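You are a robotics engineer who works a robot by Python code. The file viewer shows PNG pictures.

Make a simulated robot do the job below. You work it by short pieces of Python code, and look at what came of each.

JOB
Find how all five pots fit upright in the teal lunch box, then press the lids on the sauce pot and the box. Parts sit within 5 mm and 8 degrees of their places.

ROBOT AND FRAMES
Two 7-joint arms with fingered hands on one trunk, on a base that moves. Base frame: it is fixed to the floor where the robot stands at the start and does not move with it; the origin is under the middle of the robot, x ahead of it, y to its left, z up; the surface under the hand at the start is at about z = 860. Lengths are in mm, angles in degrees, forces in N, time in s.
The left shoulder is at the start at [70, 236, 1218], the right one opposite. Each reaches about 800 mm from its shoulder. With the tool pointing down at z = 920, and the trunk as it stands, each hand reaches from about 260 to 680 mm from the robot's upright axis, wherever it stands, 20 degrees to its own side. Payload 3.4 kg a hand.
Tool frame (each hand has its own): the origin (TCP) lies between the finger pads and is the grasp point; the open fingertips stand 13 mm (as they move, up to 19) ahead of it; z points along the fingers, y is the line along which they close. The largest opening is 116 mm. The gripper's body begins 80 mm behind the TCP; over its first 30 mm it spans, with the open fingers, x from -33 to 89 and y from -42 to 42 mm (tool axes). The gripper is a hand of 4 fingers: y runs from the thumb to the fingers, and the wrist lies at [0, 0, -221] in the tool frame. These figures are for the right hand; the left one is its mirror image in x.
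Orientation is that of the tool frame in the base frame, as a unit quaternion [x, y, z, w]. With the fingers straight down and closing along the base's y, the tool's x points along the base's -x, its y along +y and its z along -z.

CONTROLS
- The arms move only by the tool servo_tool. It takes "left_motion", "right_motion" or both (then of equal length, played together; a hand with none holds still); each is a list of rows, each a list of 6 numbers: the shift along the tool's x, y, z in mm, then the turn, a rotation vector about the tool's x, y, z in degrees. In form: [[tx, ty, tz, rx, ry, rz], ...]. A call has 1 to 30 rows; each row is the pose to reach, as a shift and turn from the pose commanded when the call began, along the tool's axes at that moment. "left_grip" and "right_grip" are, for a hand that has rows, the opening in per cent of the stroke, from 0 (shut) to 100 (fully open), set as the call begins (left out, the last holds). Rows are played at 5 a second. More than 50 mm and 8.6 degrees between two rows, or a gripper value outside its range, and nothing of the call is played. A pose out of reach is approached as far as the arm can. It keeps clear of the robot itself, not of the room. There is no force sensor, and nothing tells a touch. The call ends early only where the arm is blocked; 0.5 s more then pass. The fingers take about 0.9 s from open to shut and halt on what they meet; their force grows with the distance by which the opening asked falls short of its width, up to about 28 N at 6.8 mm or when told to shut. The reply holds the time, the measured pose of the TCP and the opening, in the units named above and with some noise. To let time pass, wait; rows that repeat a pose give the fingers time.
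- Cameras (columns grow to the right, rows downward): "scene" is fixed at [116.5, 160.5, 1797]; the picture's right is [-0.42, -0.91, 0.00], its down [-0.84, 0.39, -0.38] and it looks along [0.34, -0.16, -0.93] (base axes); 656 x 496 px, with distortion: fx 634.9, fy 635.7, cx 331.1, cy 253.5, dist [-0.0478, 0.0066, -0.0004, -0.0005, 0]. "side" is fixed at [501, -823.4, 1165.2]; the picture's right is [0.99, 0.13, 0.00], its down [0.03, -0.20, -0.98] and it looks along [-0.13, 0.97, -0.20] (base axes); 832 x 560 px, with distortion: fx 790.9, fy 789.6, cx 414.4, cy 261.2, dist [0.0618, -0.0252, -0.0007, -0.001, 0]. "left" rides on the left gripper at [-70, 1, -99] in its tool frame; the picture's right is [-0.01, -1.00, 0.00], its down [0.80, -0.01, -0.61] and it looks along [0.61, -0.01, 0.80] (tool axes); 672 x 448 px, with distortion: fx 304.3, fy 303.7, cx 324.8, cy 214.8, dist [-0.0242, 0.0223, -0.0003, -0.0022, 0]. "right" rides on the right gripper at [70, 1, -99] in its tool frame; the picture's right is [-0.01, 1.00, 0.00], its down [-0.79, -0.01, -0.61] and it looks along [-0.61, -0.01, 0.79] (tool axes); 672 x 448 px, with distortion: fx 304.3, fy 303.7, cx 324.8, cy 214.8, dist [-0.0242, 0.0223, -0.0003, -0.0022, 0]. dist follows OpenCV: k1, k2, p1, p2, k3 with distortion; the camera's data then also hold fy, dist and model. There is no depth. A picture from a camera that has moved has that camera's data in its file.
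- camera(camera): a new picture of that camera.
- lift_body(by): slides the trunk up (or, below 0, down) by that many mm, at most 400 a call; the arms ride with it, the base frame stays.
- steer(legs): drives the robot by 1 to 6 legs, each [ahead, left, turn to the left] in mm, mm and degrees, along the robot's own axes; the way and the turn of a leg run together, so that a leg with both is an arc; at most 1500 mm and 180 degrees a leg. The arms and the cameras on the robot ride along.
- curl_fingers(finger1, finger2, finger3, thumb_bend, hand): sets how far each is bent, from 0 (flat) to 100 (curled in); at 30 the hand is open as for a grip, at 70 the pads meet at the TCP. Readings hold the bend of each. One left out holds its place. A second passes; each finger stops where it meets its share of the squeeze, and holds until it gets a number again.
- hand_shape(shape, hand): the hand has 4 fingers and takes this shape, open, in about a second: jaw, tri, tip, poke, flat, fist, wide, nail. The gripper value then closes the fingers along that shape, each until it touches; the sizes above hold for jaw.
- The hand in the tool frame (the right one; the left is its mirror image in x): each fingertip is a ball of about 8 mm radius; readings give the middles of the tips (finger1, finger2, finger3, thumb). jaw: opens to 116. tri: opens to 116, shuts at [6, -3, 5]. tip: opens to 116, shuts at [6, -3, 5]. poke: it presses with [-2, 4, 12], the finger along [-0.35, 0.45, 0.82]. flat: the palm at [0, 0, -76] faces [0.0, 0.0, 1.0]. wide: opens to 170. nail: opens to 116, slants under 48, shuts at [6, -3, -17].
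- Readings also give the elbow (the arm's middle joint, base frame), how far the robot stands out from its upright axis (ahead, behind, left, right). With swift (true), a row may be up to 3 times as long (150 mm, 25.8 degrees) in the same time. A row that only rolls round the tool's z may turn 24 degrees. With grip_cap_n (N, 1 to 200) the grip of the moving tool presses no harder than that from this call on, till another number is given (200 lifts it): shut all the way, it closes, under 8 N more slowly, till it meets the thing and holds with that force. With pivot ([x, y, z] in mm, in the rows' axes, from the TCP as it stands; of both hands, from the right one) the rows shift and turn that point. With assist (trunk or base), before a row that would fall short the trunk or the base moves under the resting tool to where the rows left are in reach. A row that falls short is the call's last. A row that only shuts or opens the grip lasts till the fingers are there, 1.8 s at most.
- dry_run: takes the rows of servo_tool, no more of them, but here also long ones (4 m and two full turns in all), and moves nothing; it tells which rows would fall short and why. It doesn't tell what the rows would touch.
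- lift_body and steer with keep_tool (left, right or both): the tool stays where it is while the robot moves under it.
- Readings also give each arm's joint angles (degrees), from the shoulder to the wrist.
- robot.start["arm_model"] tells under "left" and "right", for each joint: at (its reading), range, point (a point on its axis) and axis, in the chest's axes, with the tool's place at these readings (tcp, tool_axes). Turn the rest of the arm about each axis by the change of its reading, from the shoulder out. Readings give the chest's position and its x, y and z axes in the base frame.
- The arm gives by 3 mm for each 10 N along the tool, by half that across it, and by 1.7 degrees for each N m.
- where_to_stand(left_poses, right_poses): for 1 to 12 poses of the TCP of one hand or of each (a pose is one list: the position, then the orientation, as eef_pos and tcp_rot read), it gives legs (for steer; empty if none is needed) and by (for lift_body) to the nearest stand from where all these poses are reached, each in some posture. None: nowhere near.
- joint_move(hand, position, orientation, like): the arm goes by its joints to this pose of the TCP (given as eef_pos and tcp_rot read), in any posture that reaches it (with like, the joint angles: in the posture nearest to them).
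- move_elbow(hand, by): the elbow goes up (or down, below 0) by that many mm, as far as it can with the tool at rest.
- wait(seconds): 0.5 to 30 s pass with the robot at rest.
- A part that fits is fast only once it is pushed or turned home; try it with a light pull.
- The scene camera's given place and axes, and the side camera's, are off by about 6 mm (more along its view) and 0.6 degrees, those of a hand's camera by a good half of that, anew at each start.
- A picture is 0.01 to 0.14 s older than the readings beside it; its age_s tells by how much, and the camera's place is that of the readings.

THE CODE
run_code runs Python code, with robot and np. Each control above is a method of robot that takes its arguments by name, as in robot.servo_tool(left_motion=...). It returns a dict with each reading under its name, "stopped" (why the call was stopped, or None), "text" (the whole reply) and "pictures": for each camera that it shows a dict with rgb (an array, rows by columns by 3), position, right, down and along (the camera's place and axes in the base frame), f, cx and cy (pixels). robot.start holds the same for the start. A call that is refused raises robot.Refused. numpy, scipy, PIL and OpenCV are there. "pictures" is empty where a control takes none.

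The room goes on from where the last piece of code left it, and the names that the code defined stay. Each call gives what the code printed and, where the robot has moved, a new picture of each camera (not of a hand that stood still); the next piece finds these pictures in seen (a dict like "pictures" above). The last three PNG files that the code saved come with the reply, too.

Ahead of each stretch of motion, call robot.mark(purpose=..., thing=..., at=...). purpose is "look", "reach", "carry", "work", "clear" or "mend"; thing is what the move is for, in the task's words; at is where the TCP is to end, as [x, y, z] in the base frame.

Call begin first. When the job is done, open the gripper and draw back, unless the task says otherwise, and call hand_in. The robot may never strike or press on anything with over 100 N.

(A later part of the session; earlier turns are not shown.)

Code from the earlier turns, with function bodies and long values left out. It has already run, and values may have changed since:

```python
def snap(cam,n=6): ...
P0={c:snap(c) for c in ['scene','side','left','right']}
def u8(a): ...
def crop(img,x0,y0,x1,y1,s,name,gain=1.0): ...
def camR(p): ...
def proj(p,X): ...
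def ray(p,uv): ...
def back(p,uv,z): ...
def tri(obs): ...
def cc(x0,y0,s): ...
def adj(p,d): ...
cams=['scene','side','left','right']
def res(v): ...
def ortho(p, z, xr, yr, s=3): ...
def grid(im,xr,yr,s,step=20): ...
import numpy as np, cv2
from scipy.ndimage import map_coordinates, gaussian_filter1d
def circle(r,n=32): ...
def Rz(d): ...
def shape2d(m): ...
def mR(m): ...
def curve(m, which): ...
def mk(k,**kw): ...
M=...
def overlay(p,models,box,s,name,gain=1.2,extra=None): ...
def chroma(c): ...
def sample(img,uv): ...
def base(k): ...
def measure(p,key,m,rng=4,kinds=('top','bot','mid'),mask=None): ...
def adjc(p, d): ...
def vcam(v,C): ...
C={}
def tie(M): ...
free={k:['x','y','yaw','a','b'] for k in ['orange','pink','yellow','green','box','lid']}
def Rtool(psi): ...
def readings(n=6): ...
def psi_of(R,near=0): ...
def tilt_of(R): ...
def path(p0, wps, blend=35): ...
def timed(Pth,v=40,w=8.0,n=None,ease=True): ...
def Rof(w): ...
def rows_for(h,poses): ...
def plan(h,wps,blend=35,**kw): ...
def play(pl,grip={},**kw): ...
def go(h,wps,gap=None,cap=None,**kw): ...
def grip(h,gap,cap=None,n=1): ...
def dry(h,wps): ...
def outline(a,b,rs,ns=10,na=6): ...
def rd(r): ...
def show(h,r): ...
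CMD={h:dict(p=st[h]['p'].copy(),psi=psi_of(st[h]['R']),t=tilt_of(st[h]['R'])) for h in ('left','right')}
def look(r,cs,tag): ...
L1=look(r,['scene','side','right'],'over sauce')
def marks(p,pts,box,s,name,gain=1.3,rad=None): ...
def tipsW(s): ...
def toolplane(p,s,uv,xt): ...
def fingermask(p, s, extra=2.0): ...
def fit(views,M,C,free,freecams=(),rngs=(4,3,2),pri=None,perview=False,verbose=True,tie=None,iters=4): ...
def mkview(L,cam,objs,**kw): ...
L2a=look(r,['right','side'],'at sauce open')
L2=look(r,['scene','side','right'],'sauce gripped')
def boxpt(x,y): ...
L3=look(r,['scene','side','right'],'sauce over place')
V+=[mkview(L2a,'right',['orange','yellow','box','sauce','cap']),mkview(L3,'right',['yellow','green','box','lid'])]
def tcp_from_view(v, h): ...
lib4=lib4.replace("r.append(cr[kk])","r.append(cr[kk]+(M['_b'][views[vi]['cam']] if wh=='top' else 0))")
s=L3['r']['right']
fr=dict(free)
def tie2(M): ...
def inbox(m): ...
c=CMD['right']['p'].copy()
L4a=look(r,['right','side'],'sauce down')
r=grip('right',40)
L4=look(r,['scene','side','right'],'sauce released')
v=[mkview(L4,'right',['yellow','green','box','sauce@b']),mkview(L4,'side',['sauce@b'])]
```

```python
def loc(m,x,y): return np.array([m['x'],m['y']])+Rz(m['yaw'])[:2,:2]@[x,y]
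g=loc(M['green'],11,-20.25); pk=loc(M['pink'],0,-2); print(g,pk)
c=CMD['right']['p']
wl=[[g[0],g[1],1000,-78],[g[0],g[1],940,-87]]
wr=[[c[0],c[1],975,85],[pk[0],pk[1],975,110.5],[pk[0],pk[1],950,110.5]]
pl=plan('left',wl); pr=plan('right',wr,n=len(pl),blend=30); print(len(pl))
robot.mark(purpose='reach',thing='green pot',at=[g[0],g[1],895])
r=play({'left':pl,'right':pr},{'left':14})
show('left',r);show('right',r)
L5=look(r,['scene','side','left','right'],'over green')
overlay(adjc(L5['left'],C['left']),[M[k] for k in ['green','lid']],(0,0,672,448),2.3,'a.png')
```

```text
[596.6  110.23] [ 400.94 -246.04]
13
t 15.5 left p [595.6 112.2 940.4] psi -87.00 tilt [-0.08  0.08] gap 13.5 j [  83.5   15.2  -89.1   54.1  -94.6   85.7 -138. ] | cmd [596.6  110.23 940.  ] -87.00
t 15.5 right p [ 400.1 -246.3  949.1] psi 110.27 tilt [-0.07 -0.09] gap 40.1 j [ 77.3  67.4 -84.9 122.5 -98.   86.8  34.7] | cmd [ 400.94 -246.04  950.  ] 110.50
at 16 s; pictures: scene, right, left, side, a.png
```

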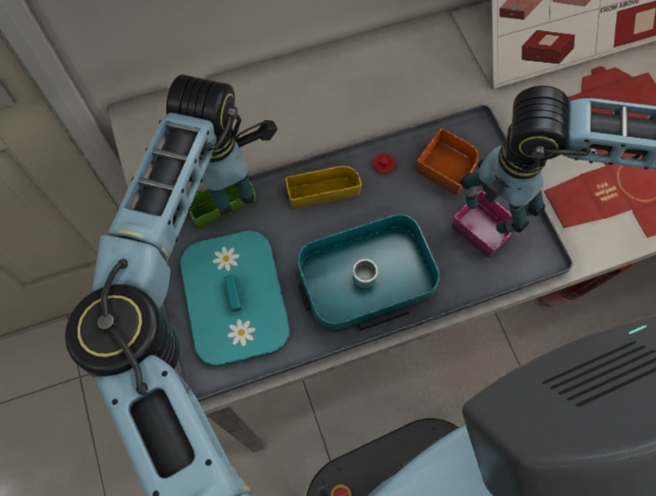

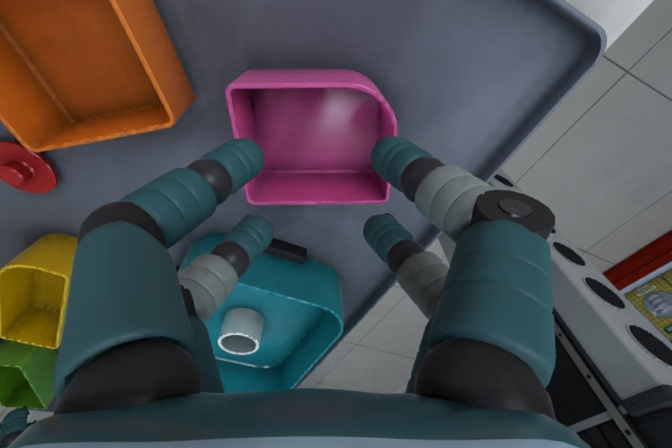

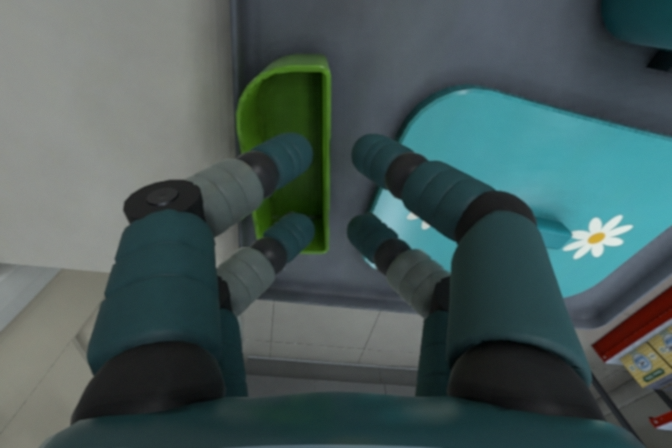

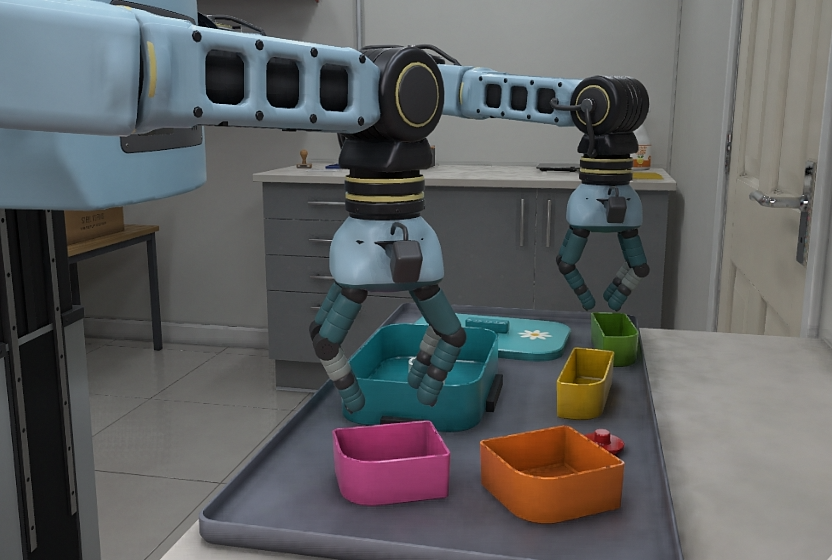

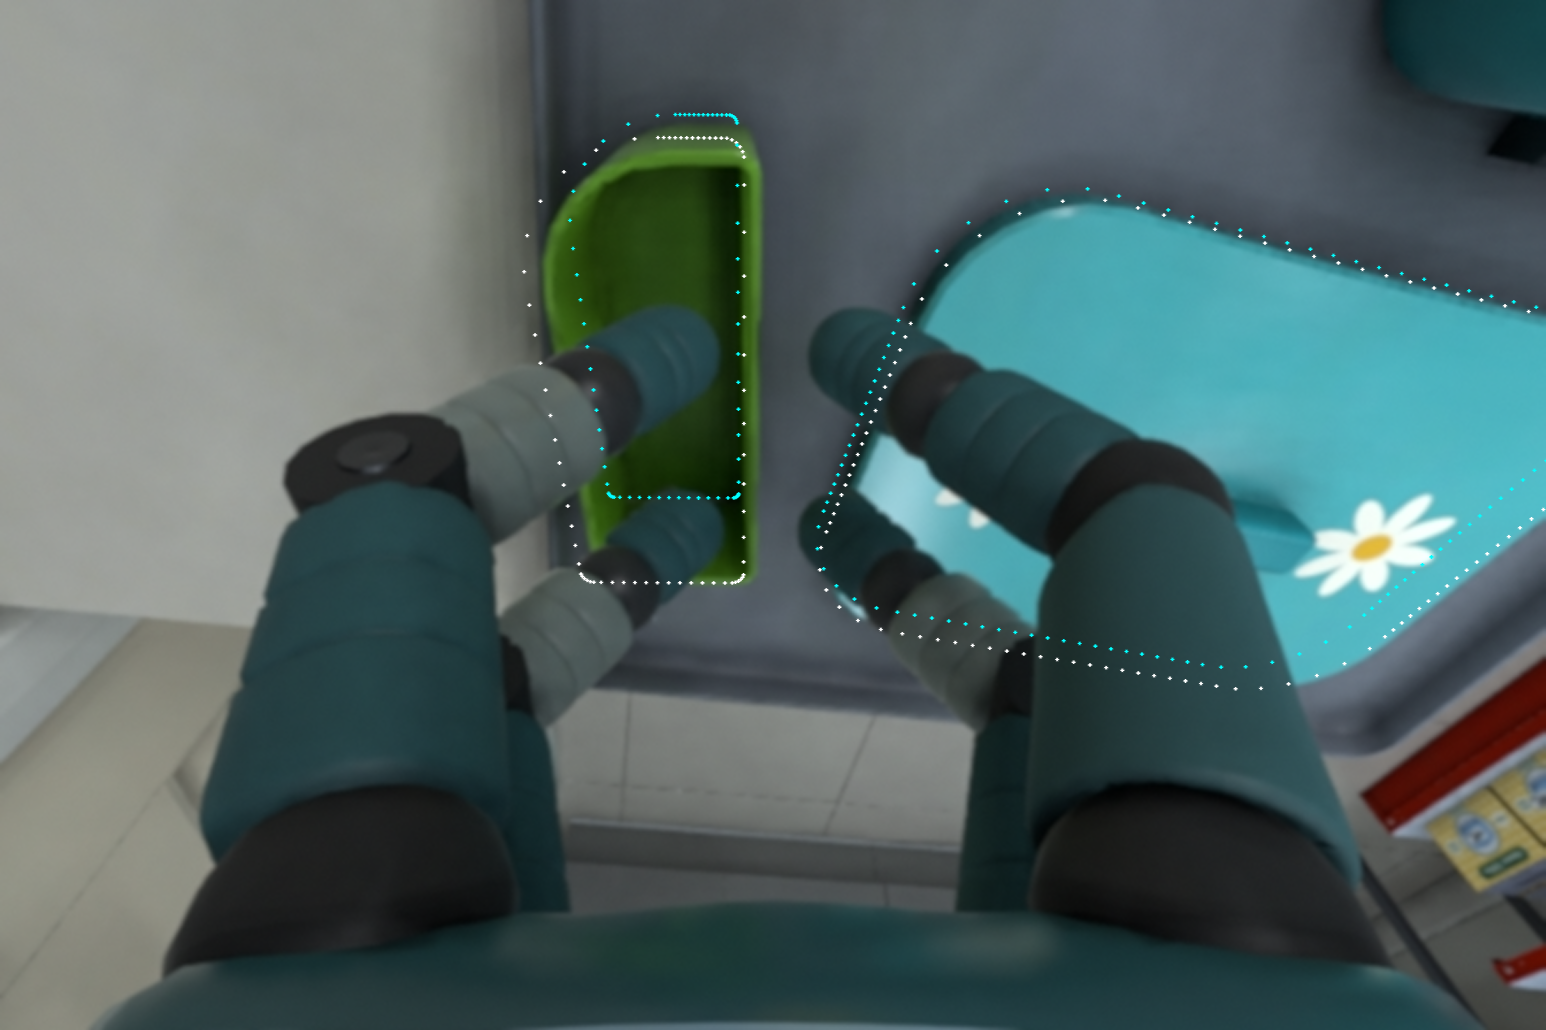

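```python
for L in [P0,L5]:
    s=L['r']['left'];p=L['left']; print('left',(p['position']-s['p'])@s['R'],(camR(p)@s['R']).ravel().round(4).tolist())
for L in [P0,L1,L2a,L2,L3,L4a,L4,L5]:
    s=L['r']['right'];p=L['right']; print('right',(p['position']-s['p'])@s['R'],(camR(p)@s['R']).ravel().round(4).tolist())
def toolcam(L,h,mount):
    p=dict(L[h]); p['position']=mount[0]; p['right'],p['down'],p['along']=mount[1]; return p
def meanmount(Ls,h):
    return np.mean([(L[h]['position']-L['r'][h]['p'])@L['r'][h]['R'] for L in Ls],0),np.mean([camR(L[h])@L['r'][h]['R'] for L in Ls],0)
MT={'left':meanmount([P0,L5],'left'),'right':meanmount([P0,L1,L2a,L2,L3,L4a,L4,L5],'right')}
marks(adjc(toolcam(L5,'left',MT['left']),C['left']),L5['r']['left']['tips'],(240,110,430,270),7,'a.png',1.8,7.5)
marks(adjc(toolcam(L5,'right',MT['right']),C['right']),L5['r']['right']['tips'],(200,110,440,270),6,'b.png',1.5,7.5)
marks(adjc(L5['side'],C['side']),tipsW(L5['r']['left']),(545,240,665,340),10,'c.png',1.6,7.5)
```

```text
left [-68.    1.6 -99.2] [-0.0098, -1.0, -0.0016, 0.7936, -0.0068, -0.6084, 0.6084, -0.0072, 0.7936]
left [-70.09  -1.01 -98.8 ] [-0.009, -1.0, -0.0003, 0.7934, -0.0069, -0.6086, 0.6086, -0.0057, 0.7935]
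right [ 70.6   -0.2  -98.36] [-0.0092, 1.0, -0.0007, -0.7944, -0.0077, -0.6074, -0.6073, -0.005, 0.7944]
right [ 71.01   0.52 -98.87] [-0.0085, 1.0, 0.0002, -0.7951, -0.0067, -0.6065, -0.6064, -0.0053, 0.7951]
right [ 71.34  -0.12 -98.75] [-0.0079, 1.0, 0.0021, -0.7952, -0.005, -0.6063, -0.6063, -0.0065, 0.7952]
right [ 71.49  -0.19 -98.67] [-0.0081, 1.0, 0.001, -0.7943, -0.0058, -0.6075, -0.6075, -0.0058, 0.7943]
right [ 71.41   0.37 -97.81] [-0.0102, 0.9999, -0.0002, -0.7975, -0.0083, -0.6033, -0.6032, -0.006, 0.7975]
right [ 72.17  -0.09 -96.51] [-0.0107, 0.9999, 0.0008, -0.7955, -0.0081, -0.6059, -0.6058, -0.0071, 0.7955]
right [ 69.98   1.2  -98.51] [-0.0116, 0.9999, 0.0005, -0.7954, -0.0089, -0.606, -0.6059, -0.0074, 0.7955]
right [ 70.89   0.32 -99.88] [-0.0083, 1.0, 0.0011, -0.7947, -0.0059, -0.607, -0.607, -0.0059, 0.7947]
at 16 s; pictures: a.png, b.png, c.png
```

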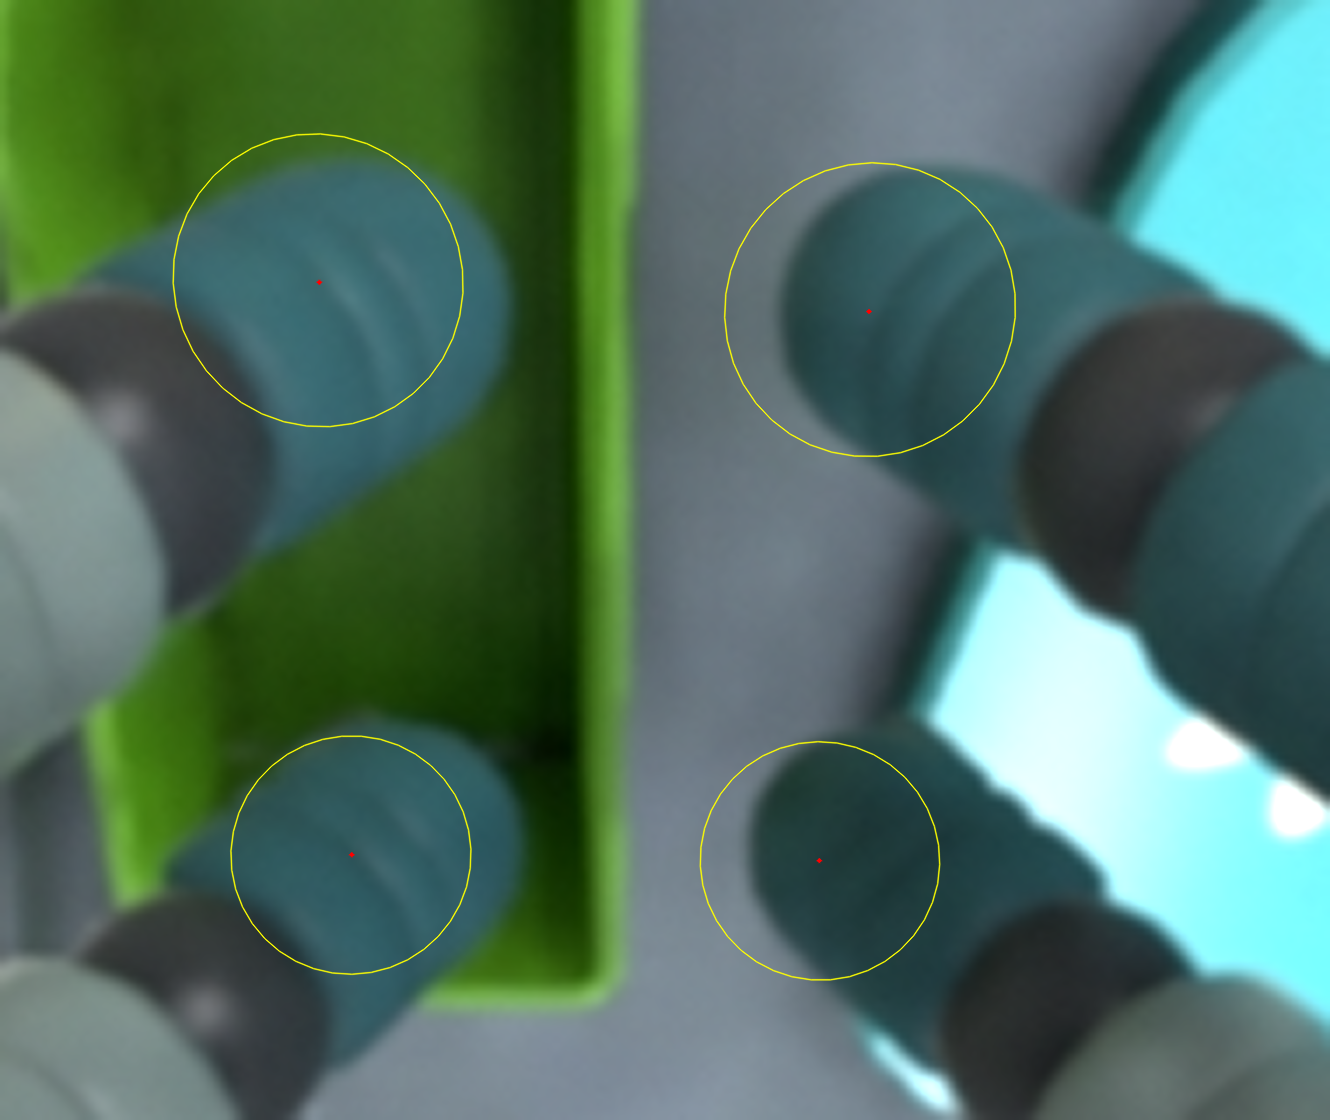

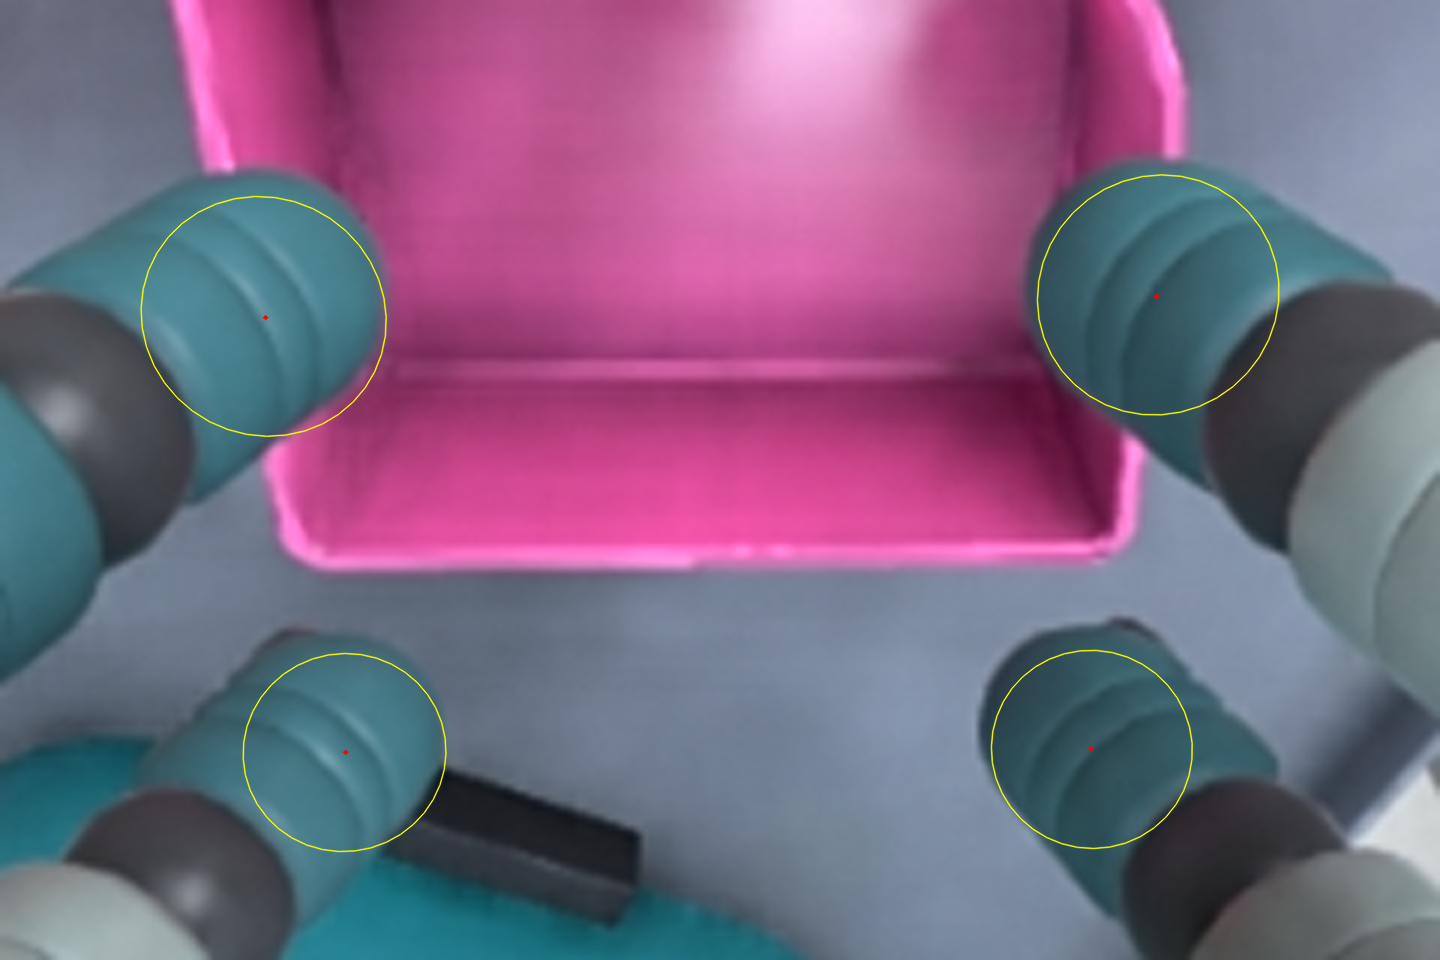

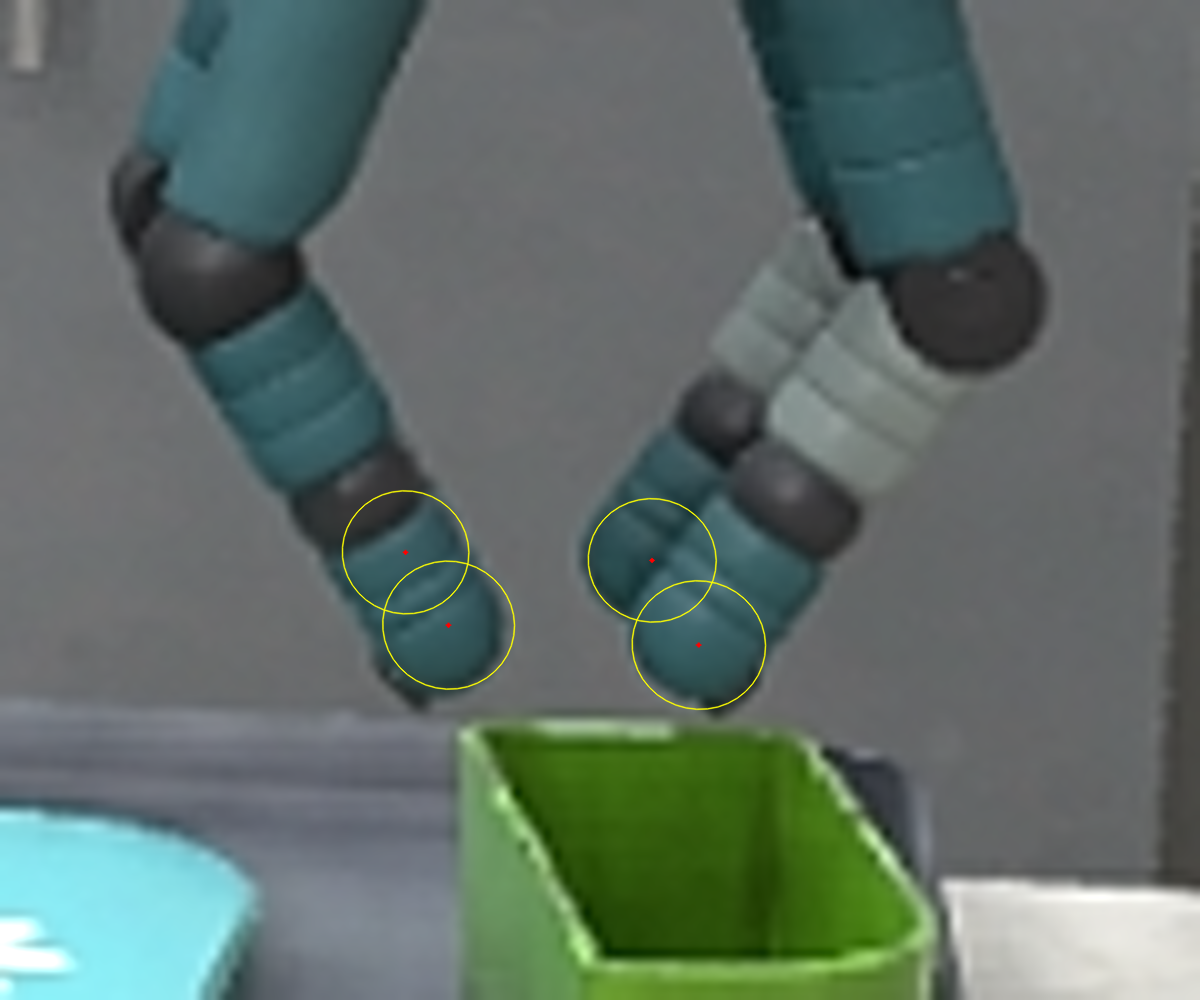

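```python
MT={'left':(np.array([-70.,.7,-99.]),MT['left'][1]),'right':(np.array([70.3,.7,-98.9]),MT['right'][1])}
M['_t']={'r':7.6}
def tipedges(L,h,rng=5):
    q=adjc(toolcam(L,h,MT[h]),C[h]); img=L[h]['rgb'].astype(np.float32); out=[]
    for t in L['r'][h]['tips']:
        c=proj(q,t)[0]; dist=np.linalg.norm(t-q['position']); r=7.6/dist*304; sg=np.sign(325-c[0]); E=[]
        for a in np.radians(np.arange(-45,60,8)):
            d=np.array([sg*np.cos(a),-np.sin(a)]); ss=np.arange(r-rng-3,r+rng+3,.25); v=sample(img,c+ss[:,None]*d)
            g=np.linalg.norm(gaussian_filter1d(v,3,axis=0,order=1),axis=1)*4; j=np.argmax(np.where(np.abs(ss-r)<rng,g,0))
            if g[j]>5 and abs(ss[j]-r)<rng-.3: E.append(c+ss[j]*d)
        if E: out.append((L,h,t,ray(dict(q,position=np.zeros(3),right=[1,0,0],down=[0,1,0],along=[0,0,1]),np.array(E))))
    return out
C['left'][0]-=2.7
TE=sum([tipedges(L,h) for L,h in [(P0,'left'),(L5,'left'),(P0,'right'),(L1,'right'),(L5,'right'),(L4,'right')]],[])
def tippri(M,Q=None,w=1.2):
    qs={h:adjc(dict(position=MT[h][0],right=MT[h][1][0],down=MT[h][1][1],along=MT[h][1][2]),C[h]) for h in MT}; Rs={h:camR(qs[h]) for h in MT}; r=[]
    for L,h,t,d in TE:
        c=Rs[h]@(t-qs[h]['position']); e=np.linalg.norm(np.cross(d,c),axis=1)-M['_t']['r']; r.append(np.tanh(e/.8)*.8*w/np.sqrt(len(e))*1.5)
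    return np.concatenate(r)
V+=[mkview(L4,'right',['yellow','green','box','sauce@b']),mkview(L5,'right',['orange','pink','yellow','box','sauce@b','cap']),mkview(L5,'left',['green','lid','box']),mkview(L5,'scene',['sauce@b','box']),mkview(L4,'side',['sauce@b'])]
V[-3]['d']=np.array([0,-2.,0,0,0,0])
fr['sauce@b']=['x','y','z']; fr['_t']=['r']
G,r=fit(V,M,C,fr,cams,tie=tie2,perview=True,rngs=(5,3,2),pri=tippri)
print(np.std(tippri(M)),inbox(M['sauce@b']))
overlay(vcam(V[-3],C),[M[k] for k in ['green','lid']],(200,20,672,320),3.2,'a.png',extra=np.array(V[-3]['pts']))
overlay(vcam(V[-4],C),[M[k] for k in V[-4]['objs']],(0,0,450,400),3,'b.png',extra=np.array(V[-4]['pts']))
marks(adjc(toolcam(L5,'left',MT['left']),C['left']),L5['r']['left']['tips'],(240,110,430,270),5,'c.png',1.8,7.5)
```

```text
orange x=527.24(0.48) y=-249.04(0.57) yaw=-149.24(0.20) a=83.11(0.27) b=78.12(0.31) z=901.92(0.77) h=35.13(0.24) tp=1.43(0.16) R=27.08(0.44)
pink x=401.84(0.49) y=-247.20(0.57) yaw=-159.30(0.22) a=83.08(0.31) b=68.07(0.27)
yellow x=570.98(0.42) y=-38.23(0.49) yaw=-101.60(0.16) a=118.27(0.36) b=43.26(0.22)
green x=616.38(0.59) y=123.81(0.65) yaw=-86.91(0.23) a=107.59(0.49) b=43.13(0.29)
box x=404.31(0.40) y=-38.36(0.47) yaw=-94.96(0.13) a=198.46(0.44) b=137.75(0.35) z=910.39(0.76) h=44.43(0.61) tp=1.14(0.30) R=32.90(0.46)
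lid x=460.73(0.59) y=164.00(0.61) yaw=-10.21(0.17) a=203.08(0.62) b=144.17(0.47) z=875.31(0.80) R=35.83(0.76)
sauce x=513.03(0.39) y=-133.48(0.48) z=894.45(0.79) a=37.66(0.24) h=27.19(0.45)
cap x=576.09(0.48) y=-153.38(0.54) z=871.27(0.83) a=36.96(0.29)
_b scene=0.25(0.11) side=0.09(0.13) left=0.47(0.17) right=0.47(0.17)
sauce@h x=403.66(0.53) y=-33.19(0.84) z=913.99(0.88)
sauce@b x=405.55(0.42) y=-34.64(0.57) z=898.12(0.82)
_t r=7.82(0.22)
scene [  5.16  -3.14 -11.38   0.15  -0.04  -0.28]
side [-0.7  -0.61 -4.55  0.22 -0.13 -0.11]
left [-1.58 -0.88  0.42 -0.   -0.41 -0.1 ]
right [ 2.78  0.03 -1.05 -0.17  0.13 -0.08]
 view 0 scene 582 med 0.15 
 view 1 side 555 med 0.19 
 view 2 left 336 med 0.14 [ 0.75 -0.16  0.31  0.03  0.04  0.04]
 view 3 right 383 med 0.15 [ 0.89  0.12 -0.12  0.    0.05  0.01]
 view 4 right 279 med 0.20 [ 0.56  0.32 -0.08 -0.02 -0.03  0.02]
 view 5 right 137 med 0.20 [0.48 0.57 1.16 0.02 0.03 0.1 ]
 view 6 right 85 med 0.21 [-0.53  0.46 -0.54 -0.01 -0.   -0.05]
 view 7 side 14 med 0.14 
 view 8 right 62 med 0.11 [ 0.22 -0.62  0.28 -0.03 -0.03 -0.04]
 view 9 right 206 med 0.20 [ 0.63 -0.64 -0.34  0.    0.09 -0.06]
 view 10 left 100 med 0.20 [-0.64 -0.16 -0.39 -0.02 -0.09 -0.05]
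 view 11 scene 120 med 0.16 
 view 12 side 12 med 0.17 
0.22438814173264862 [ -3.81   0.91 -12.27   4.96]
at 16 s; pictures: a.png, b.png, c.png
```

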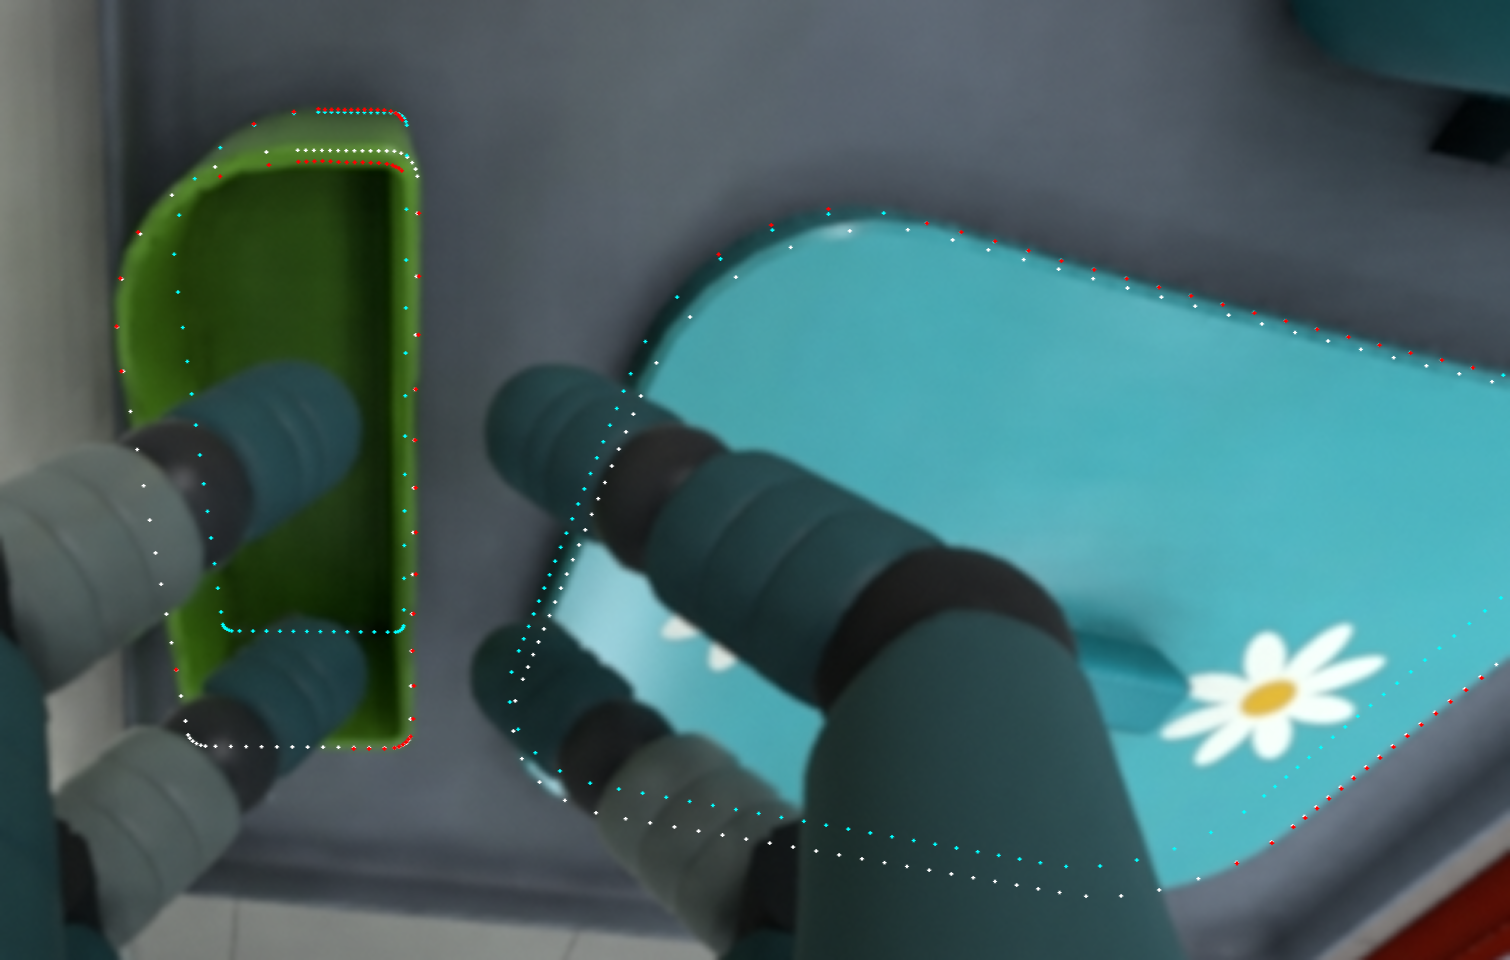

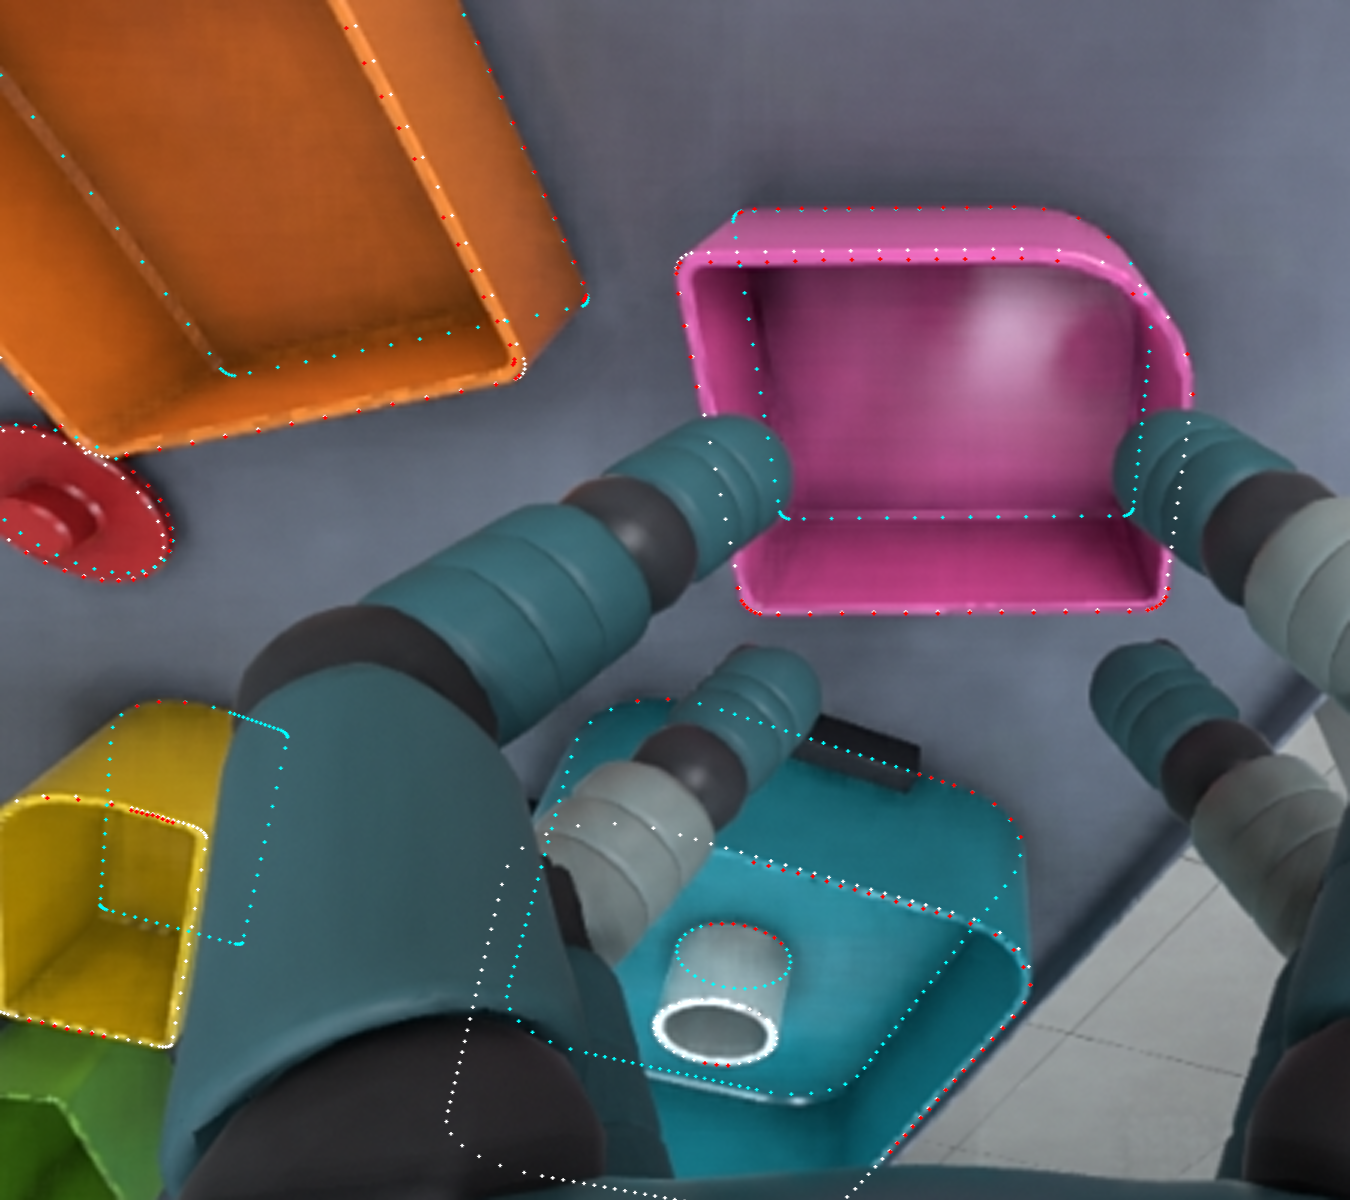

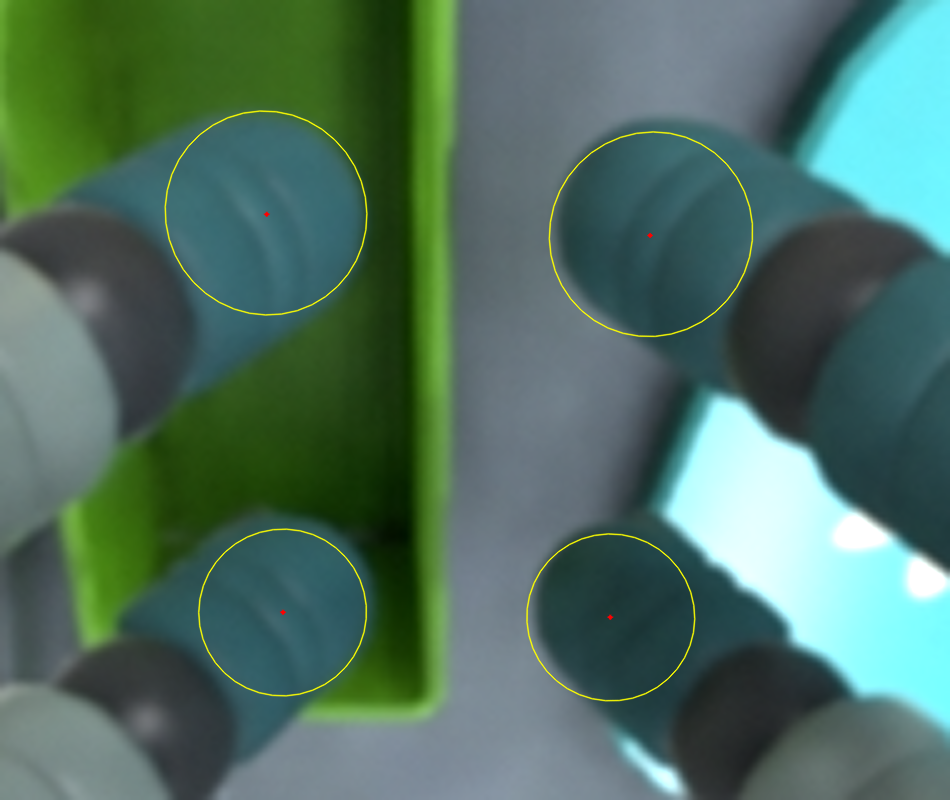

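```python
g=loc(M['green'],11,-19.9); print(g)
r=go('left',[[g[0],g[1],895,-86.9]],v=14)
show('left',r)
r=grip('left',0,cap=14)
show('left',r); print(r['left_fingertips'])
L6=look(r,['scene','side','left'],'green pinched')
overlay(adjc(L6['left'],C['left']),[M['green']],(150,0,500,350),3.5,'a.png',1.5)
overlay(adjc(L6['side'],C['side']),[M['green']],(545,270,665,380),10,'b.png',1.5)
```

```text
[597.1  111.76]
t 17.0 left p [595.7 111.8 894.9] psi -87.00 tilt [-0.    0.16] gap 13.5 j [  79.3   13.2  -90.6   49.9  -96.    81.  -139.9] | cmd [597.1  111.76 895.  ] -86.90
t 18.3 left p [595.8 111.7 894.8] psi -87.00 tilt [-0.    0.16] gap 0.1 j [  79.3   13.2  -90.6   49.9  -96.1   81.  -139.8] | cmd [597.1  111.76 895.  ] -86.90
[[-18.7, 7.1, 4.8], [18.7, 7.6, 3.9], [19.2, -7.5, 3.7], [-19.3, -6.3, 3.5]]
at 18 s; pictures: scene, left, side, a.png, b.png
```

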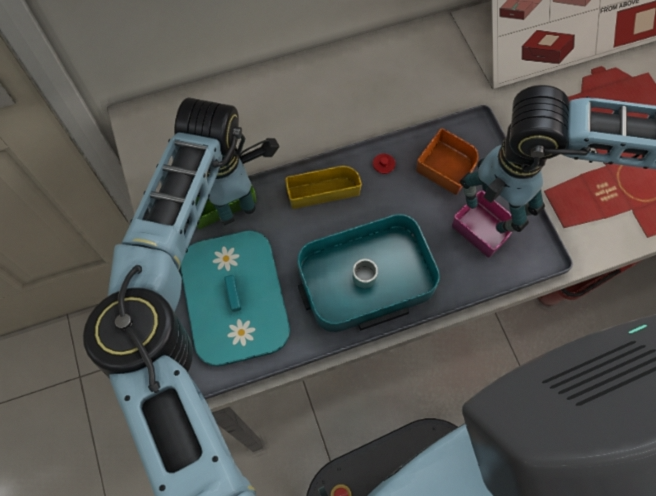

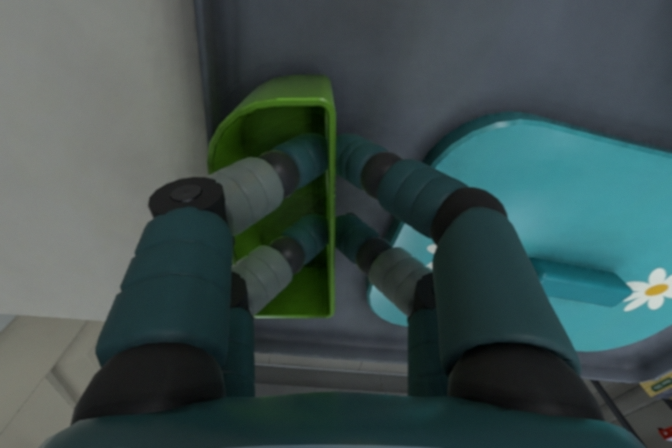

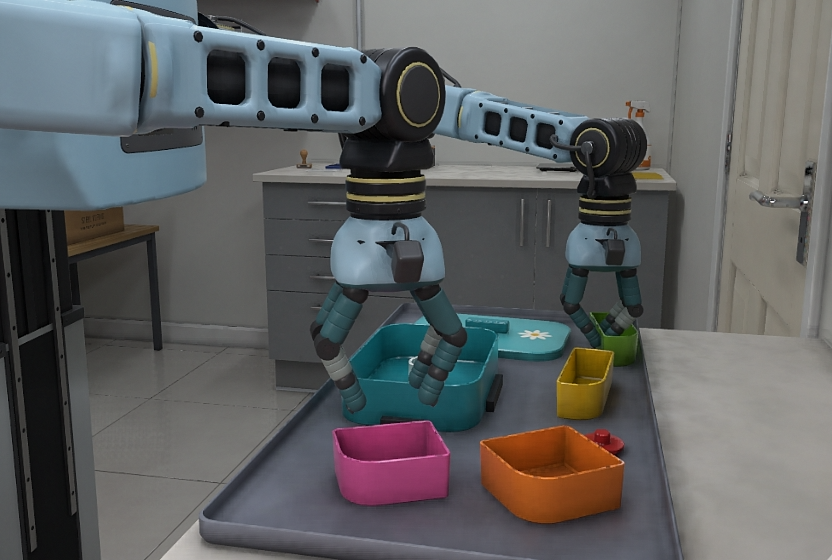

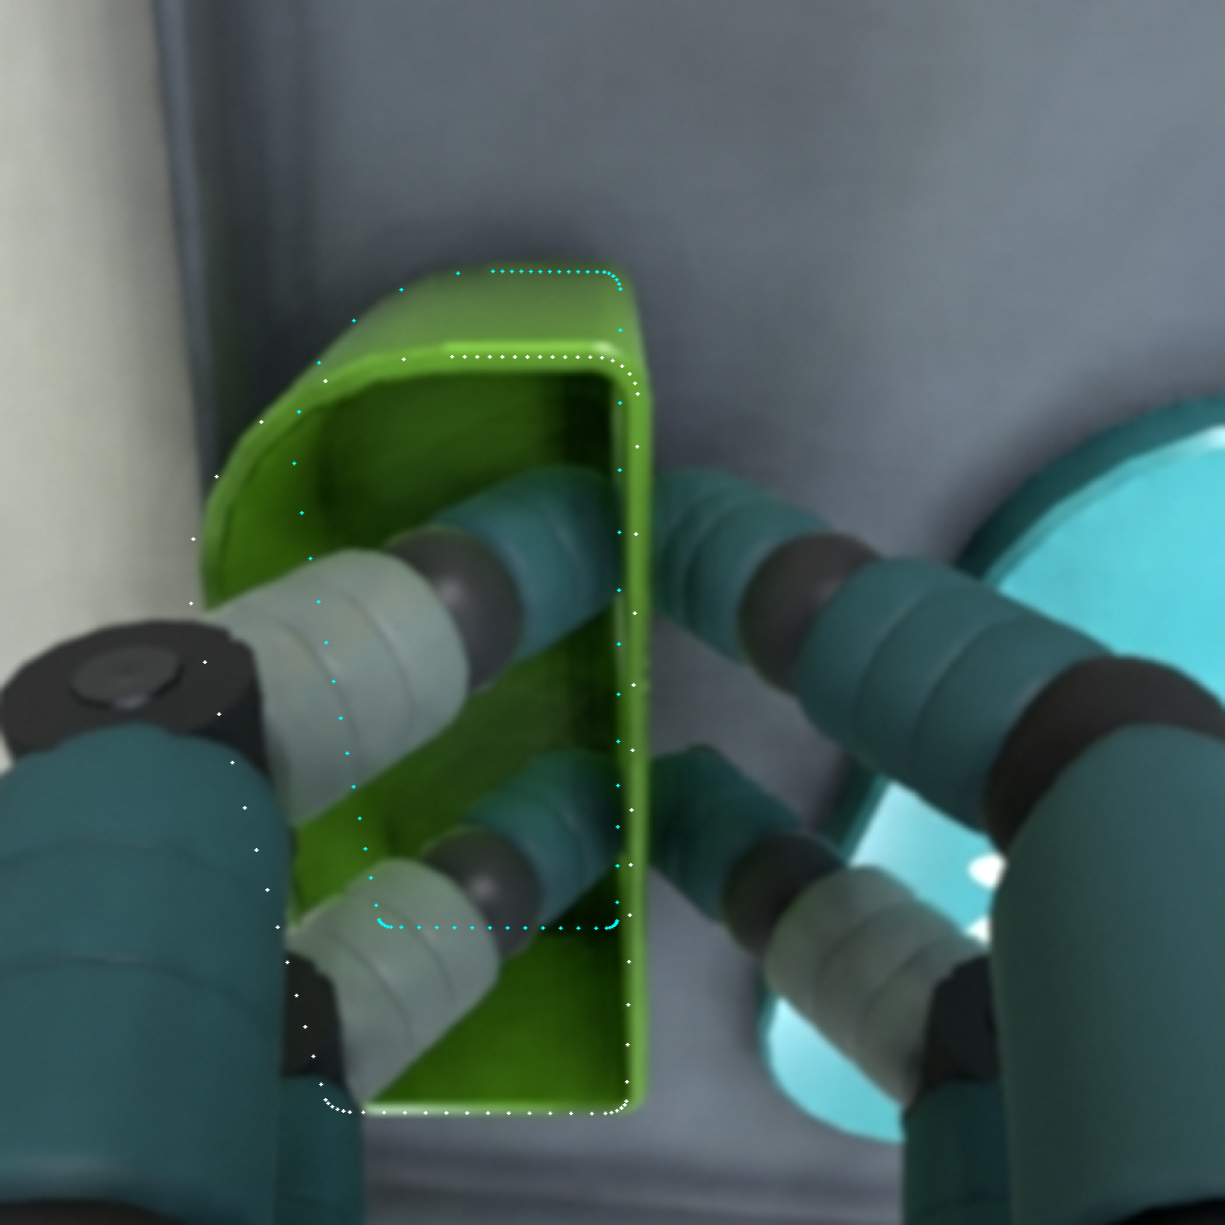

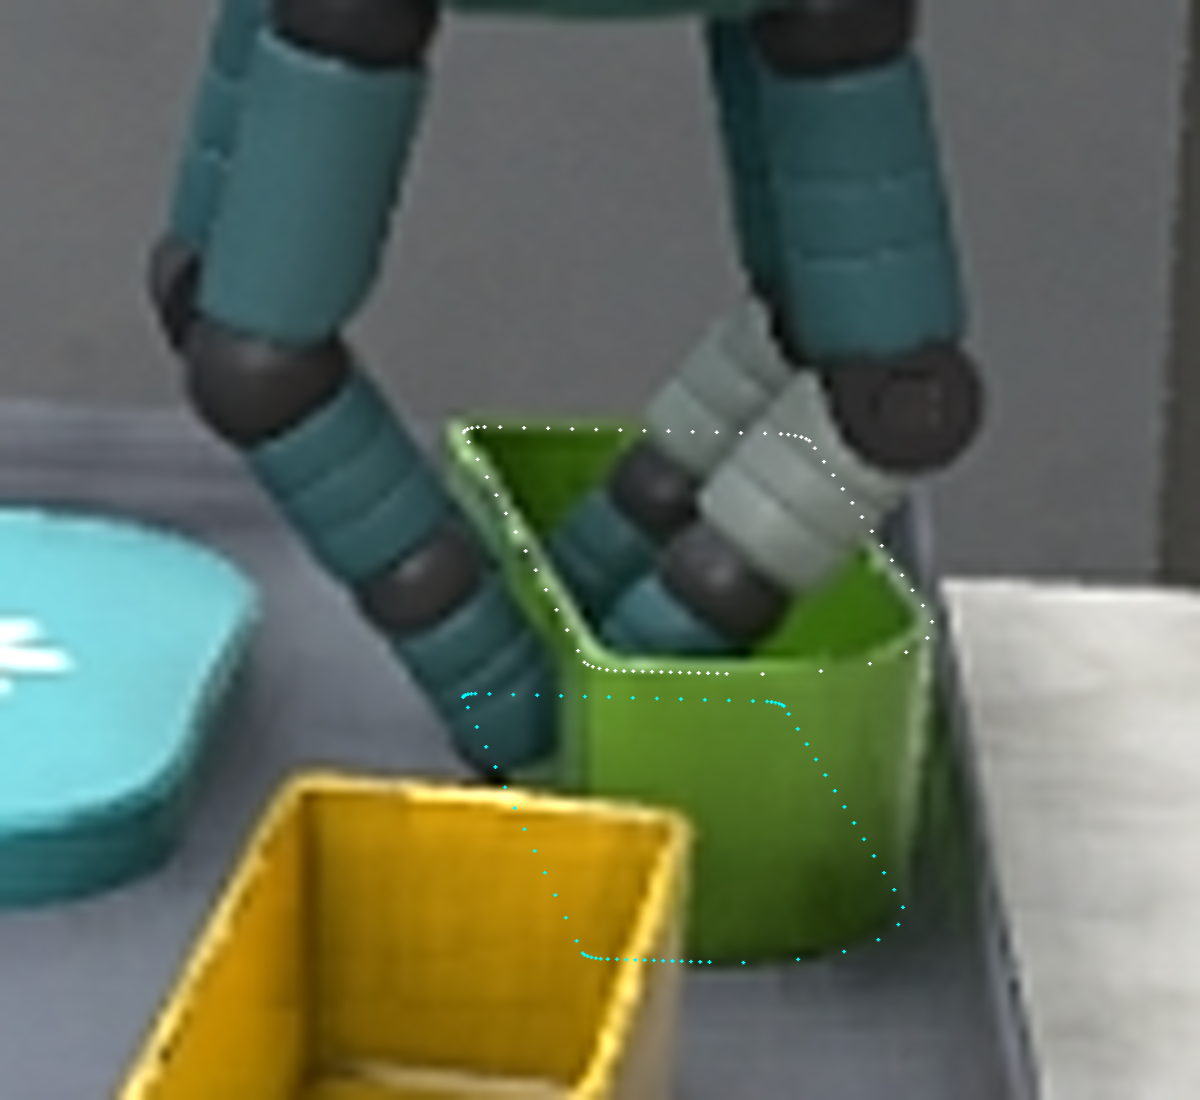

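```python
T=boxpt(-51.5,-22.85); print(T)
robot.mark(purpose='carry',thing='green pot',at=[*T,898.5])
c=CMD['left']['p'].copy()
r=go('left',[[c[0],c[1],935,-86.9]],v=16)
show('left',r); print(r['left_fingertips'])
L7=look(r,['scene','side','left'],'green lifted')
M['green@1']=dict(M['green'],x=M['green']['x']-1,z=M['green']['z']+40,tx=0.,ty=0.)
v=[mkview(L7,'left',['green@1','lid']),mkview(L7,'side',['green@1']),mkview(L7,'scene',['green@1'])]
G,_=fit(v,M,C,{'green@1':['x','y','z','yaw','tx','ty']},perview=True,rngs=(7,4,2))
overlay(vcam(v[0],C),[M['green@1']],(150,0,500,350),3.5,'a.png',1.5,extra=np.array(v[0]['pts']))
overlay(vcam(v[1],C),[M['green@1']],(545,240,665,350),10,'b.png',1.5,extra=np.array(v[1]['pts']))
```

```text
[385.99  14.93]
t 19.9 left p [598.2 112.1 936. ] psi -87.00 tilt [-0.    0.16] gap 0.1 j [  83.1   14.9  -89.3   53.1  -94.7   85.2 -138.6] | cmd [597.1  111.76 935.  ] -86.90
[[-18.7, 8.2, 3.6], [18.7, 7.6, 3.9], [19.2, -7.5, 3.7], [-19.3, -6.3, 3.5]]
green@1 x=616.32(0.46) y=125.61(0.38) z=936.61(0.29) yaw=-86.61(0.33) tx=-8.32(0.20) ty=1.50(0.71)
 view 0 left 86 med 0.12 [ 0.02  0.34 -0.06 -0.03  0.02  0.  ]
 view 1 side 40 med 0.23 
 view 2 scene 18 med 0.21
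at 20 s; pictures: scene, left, side, a.png, b.png
```

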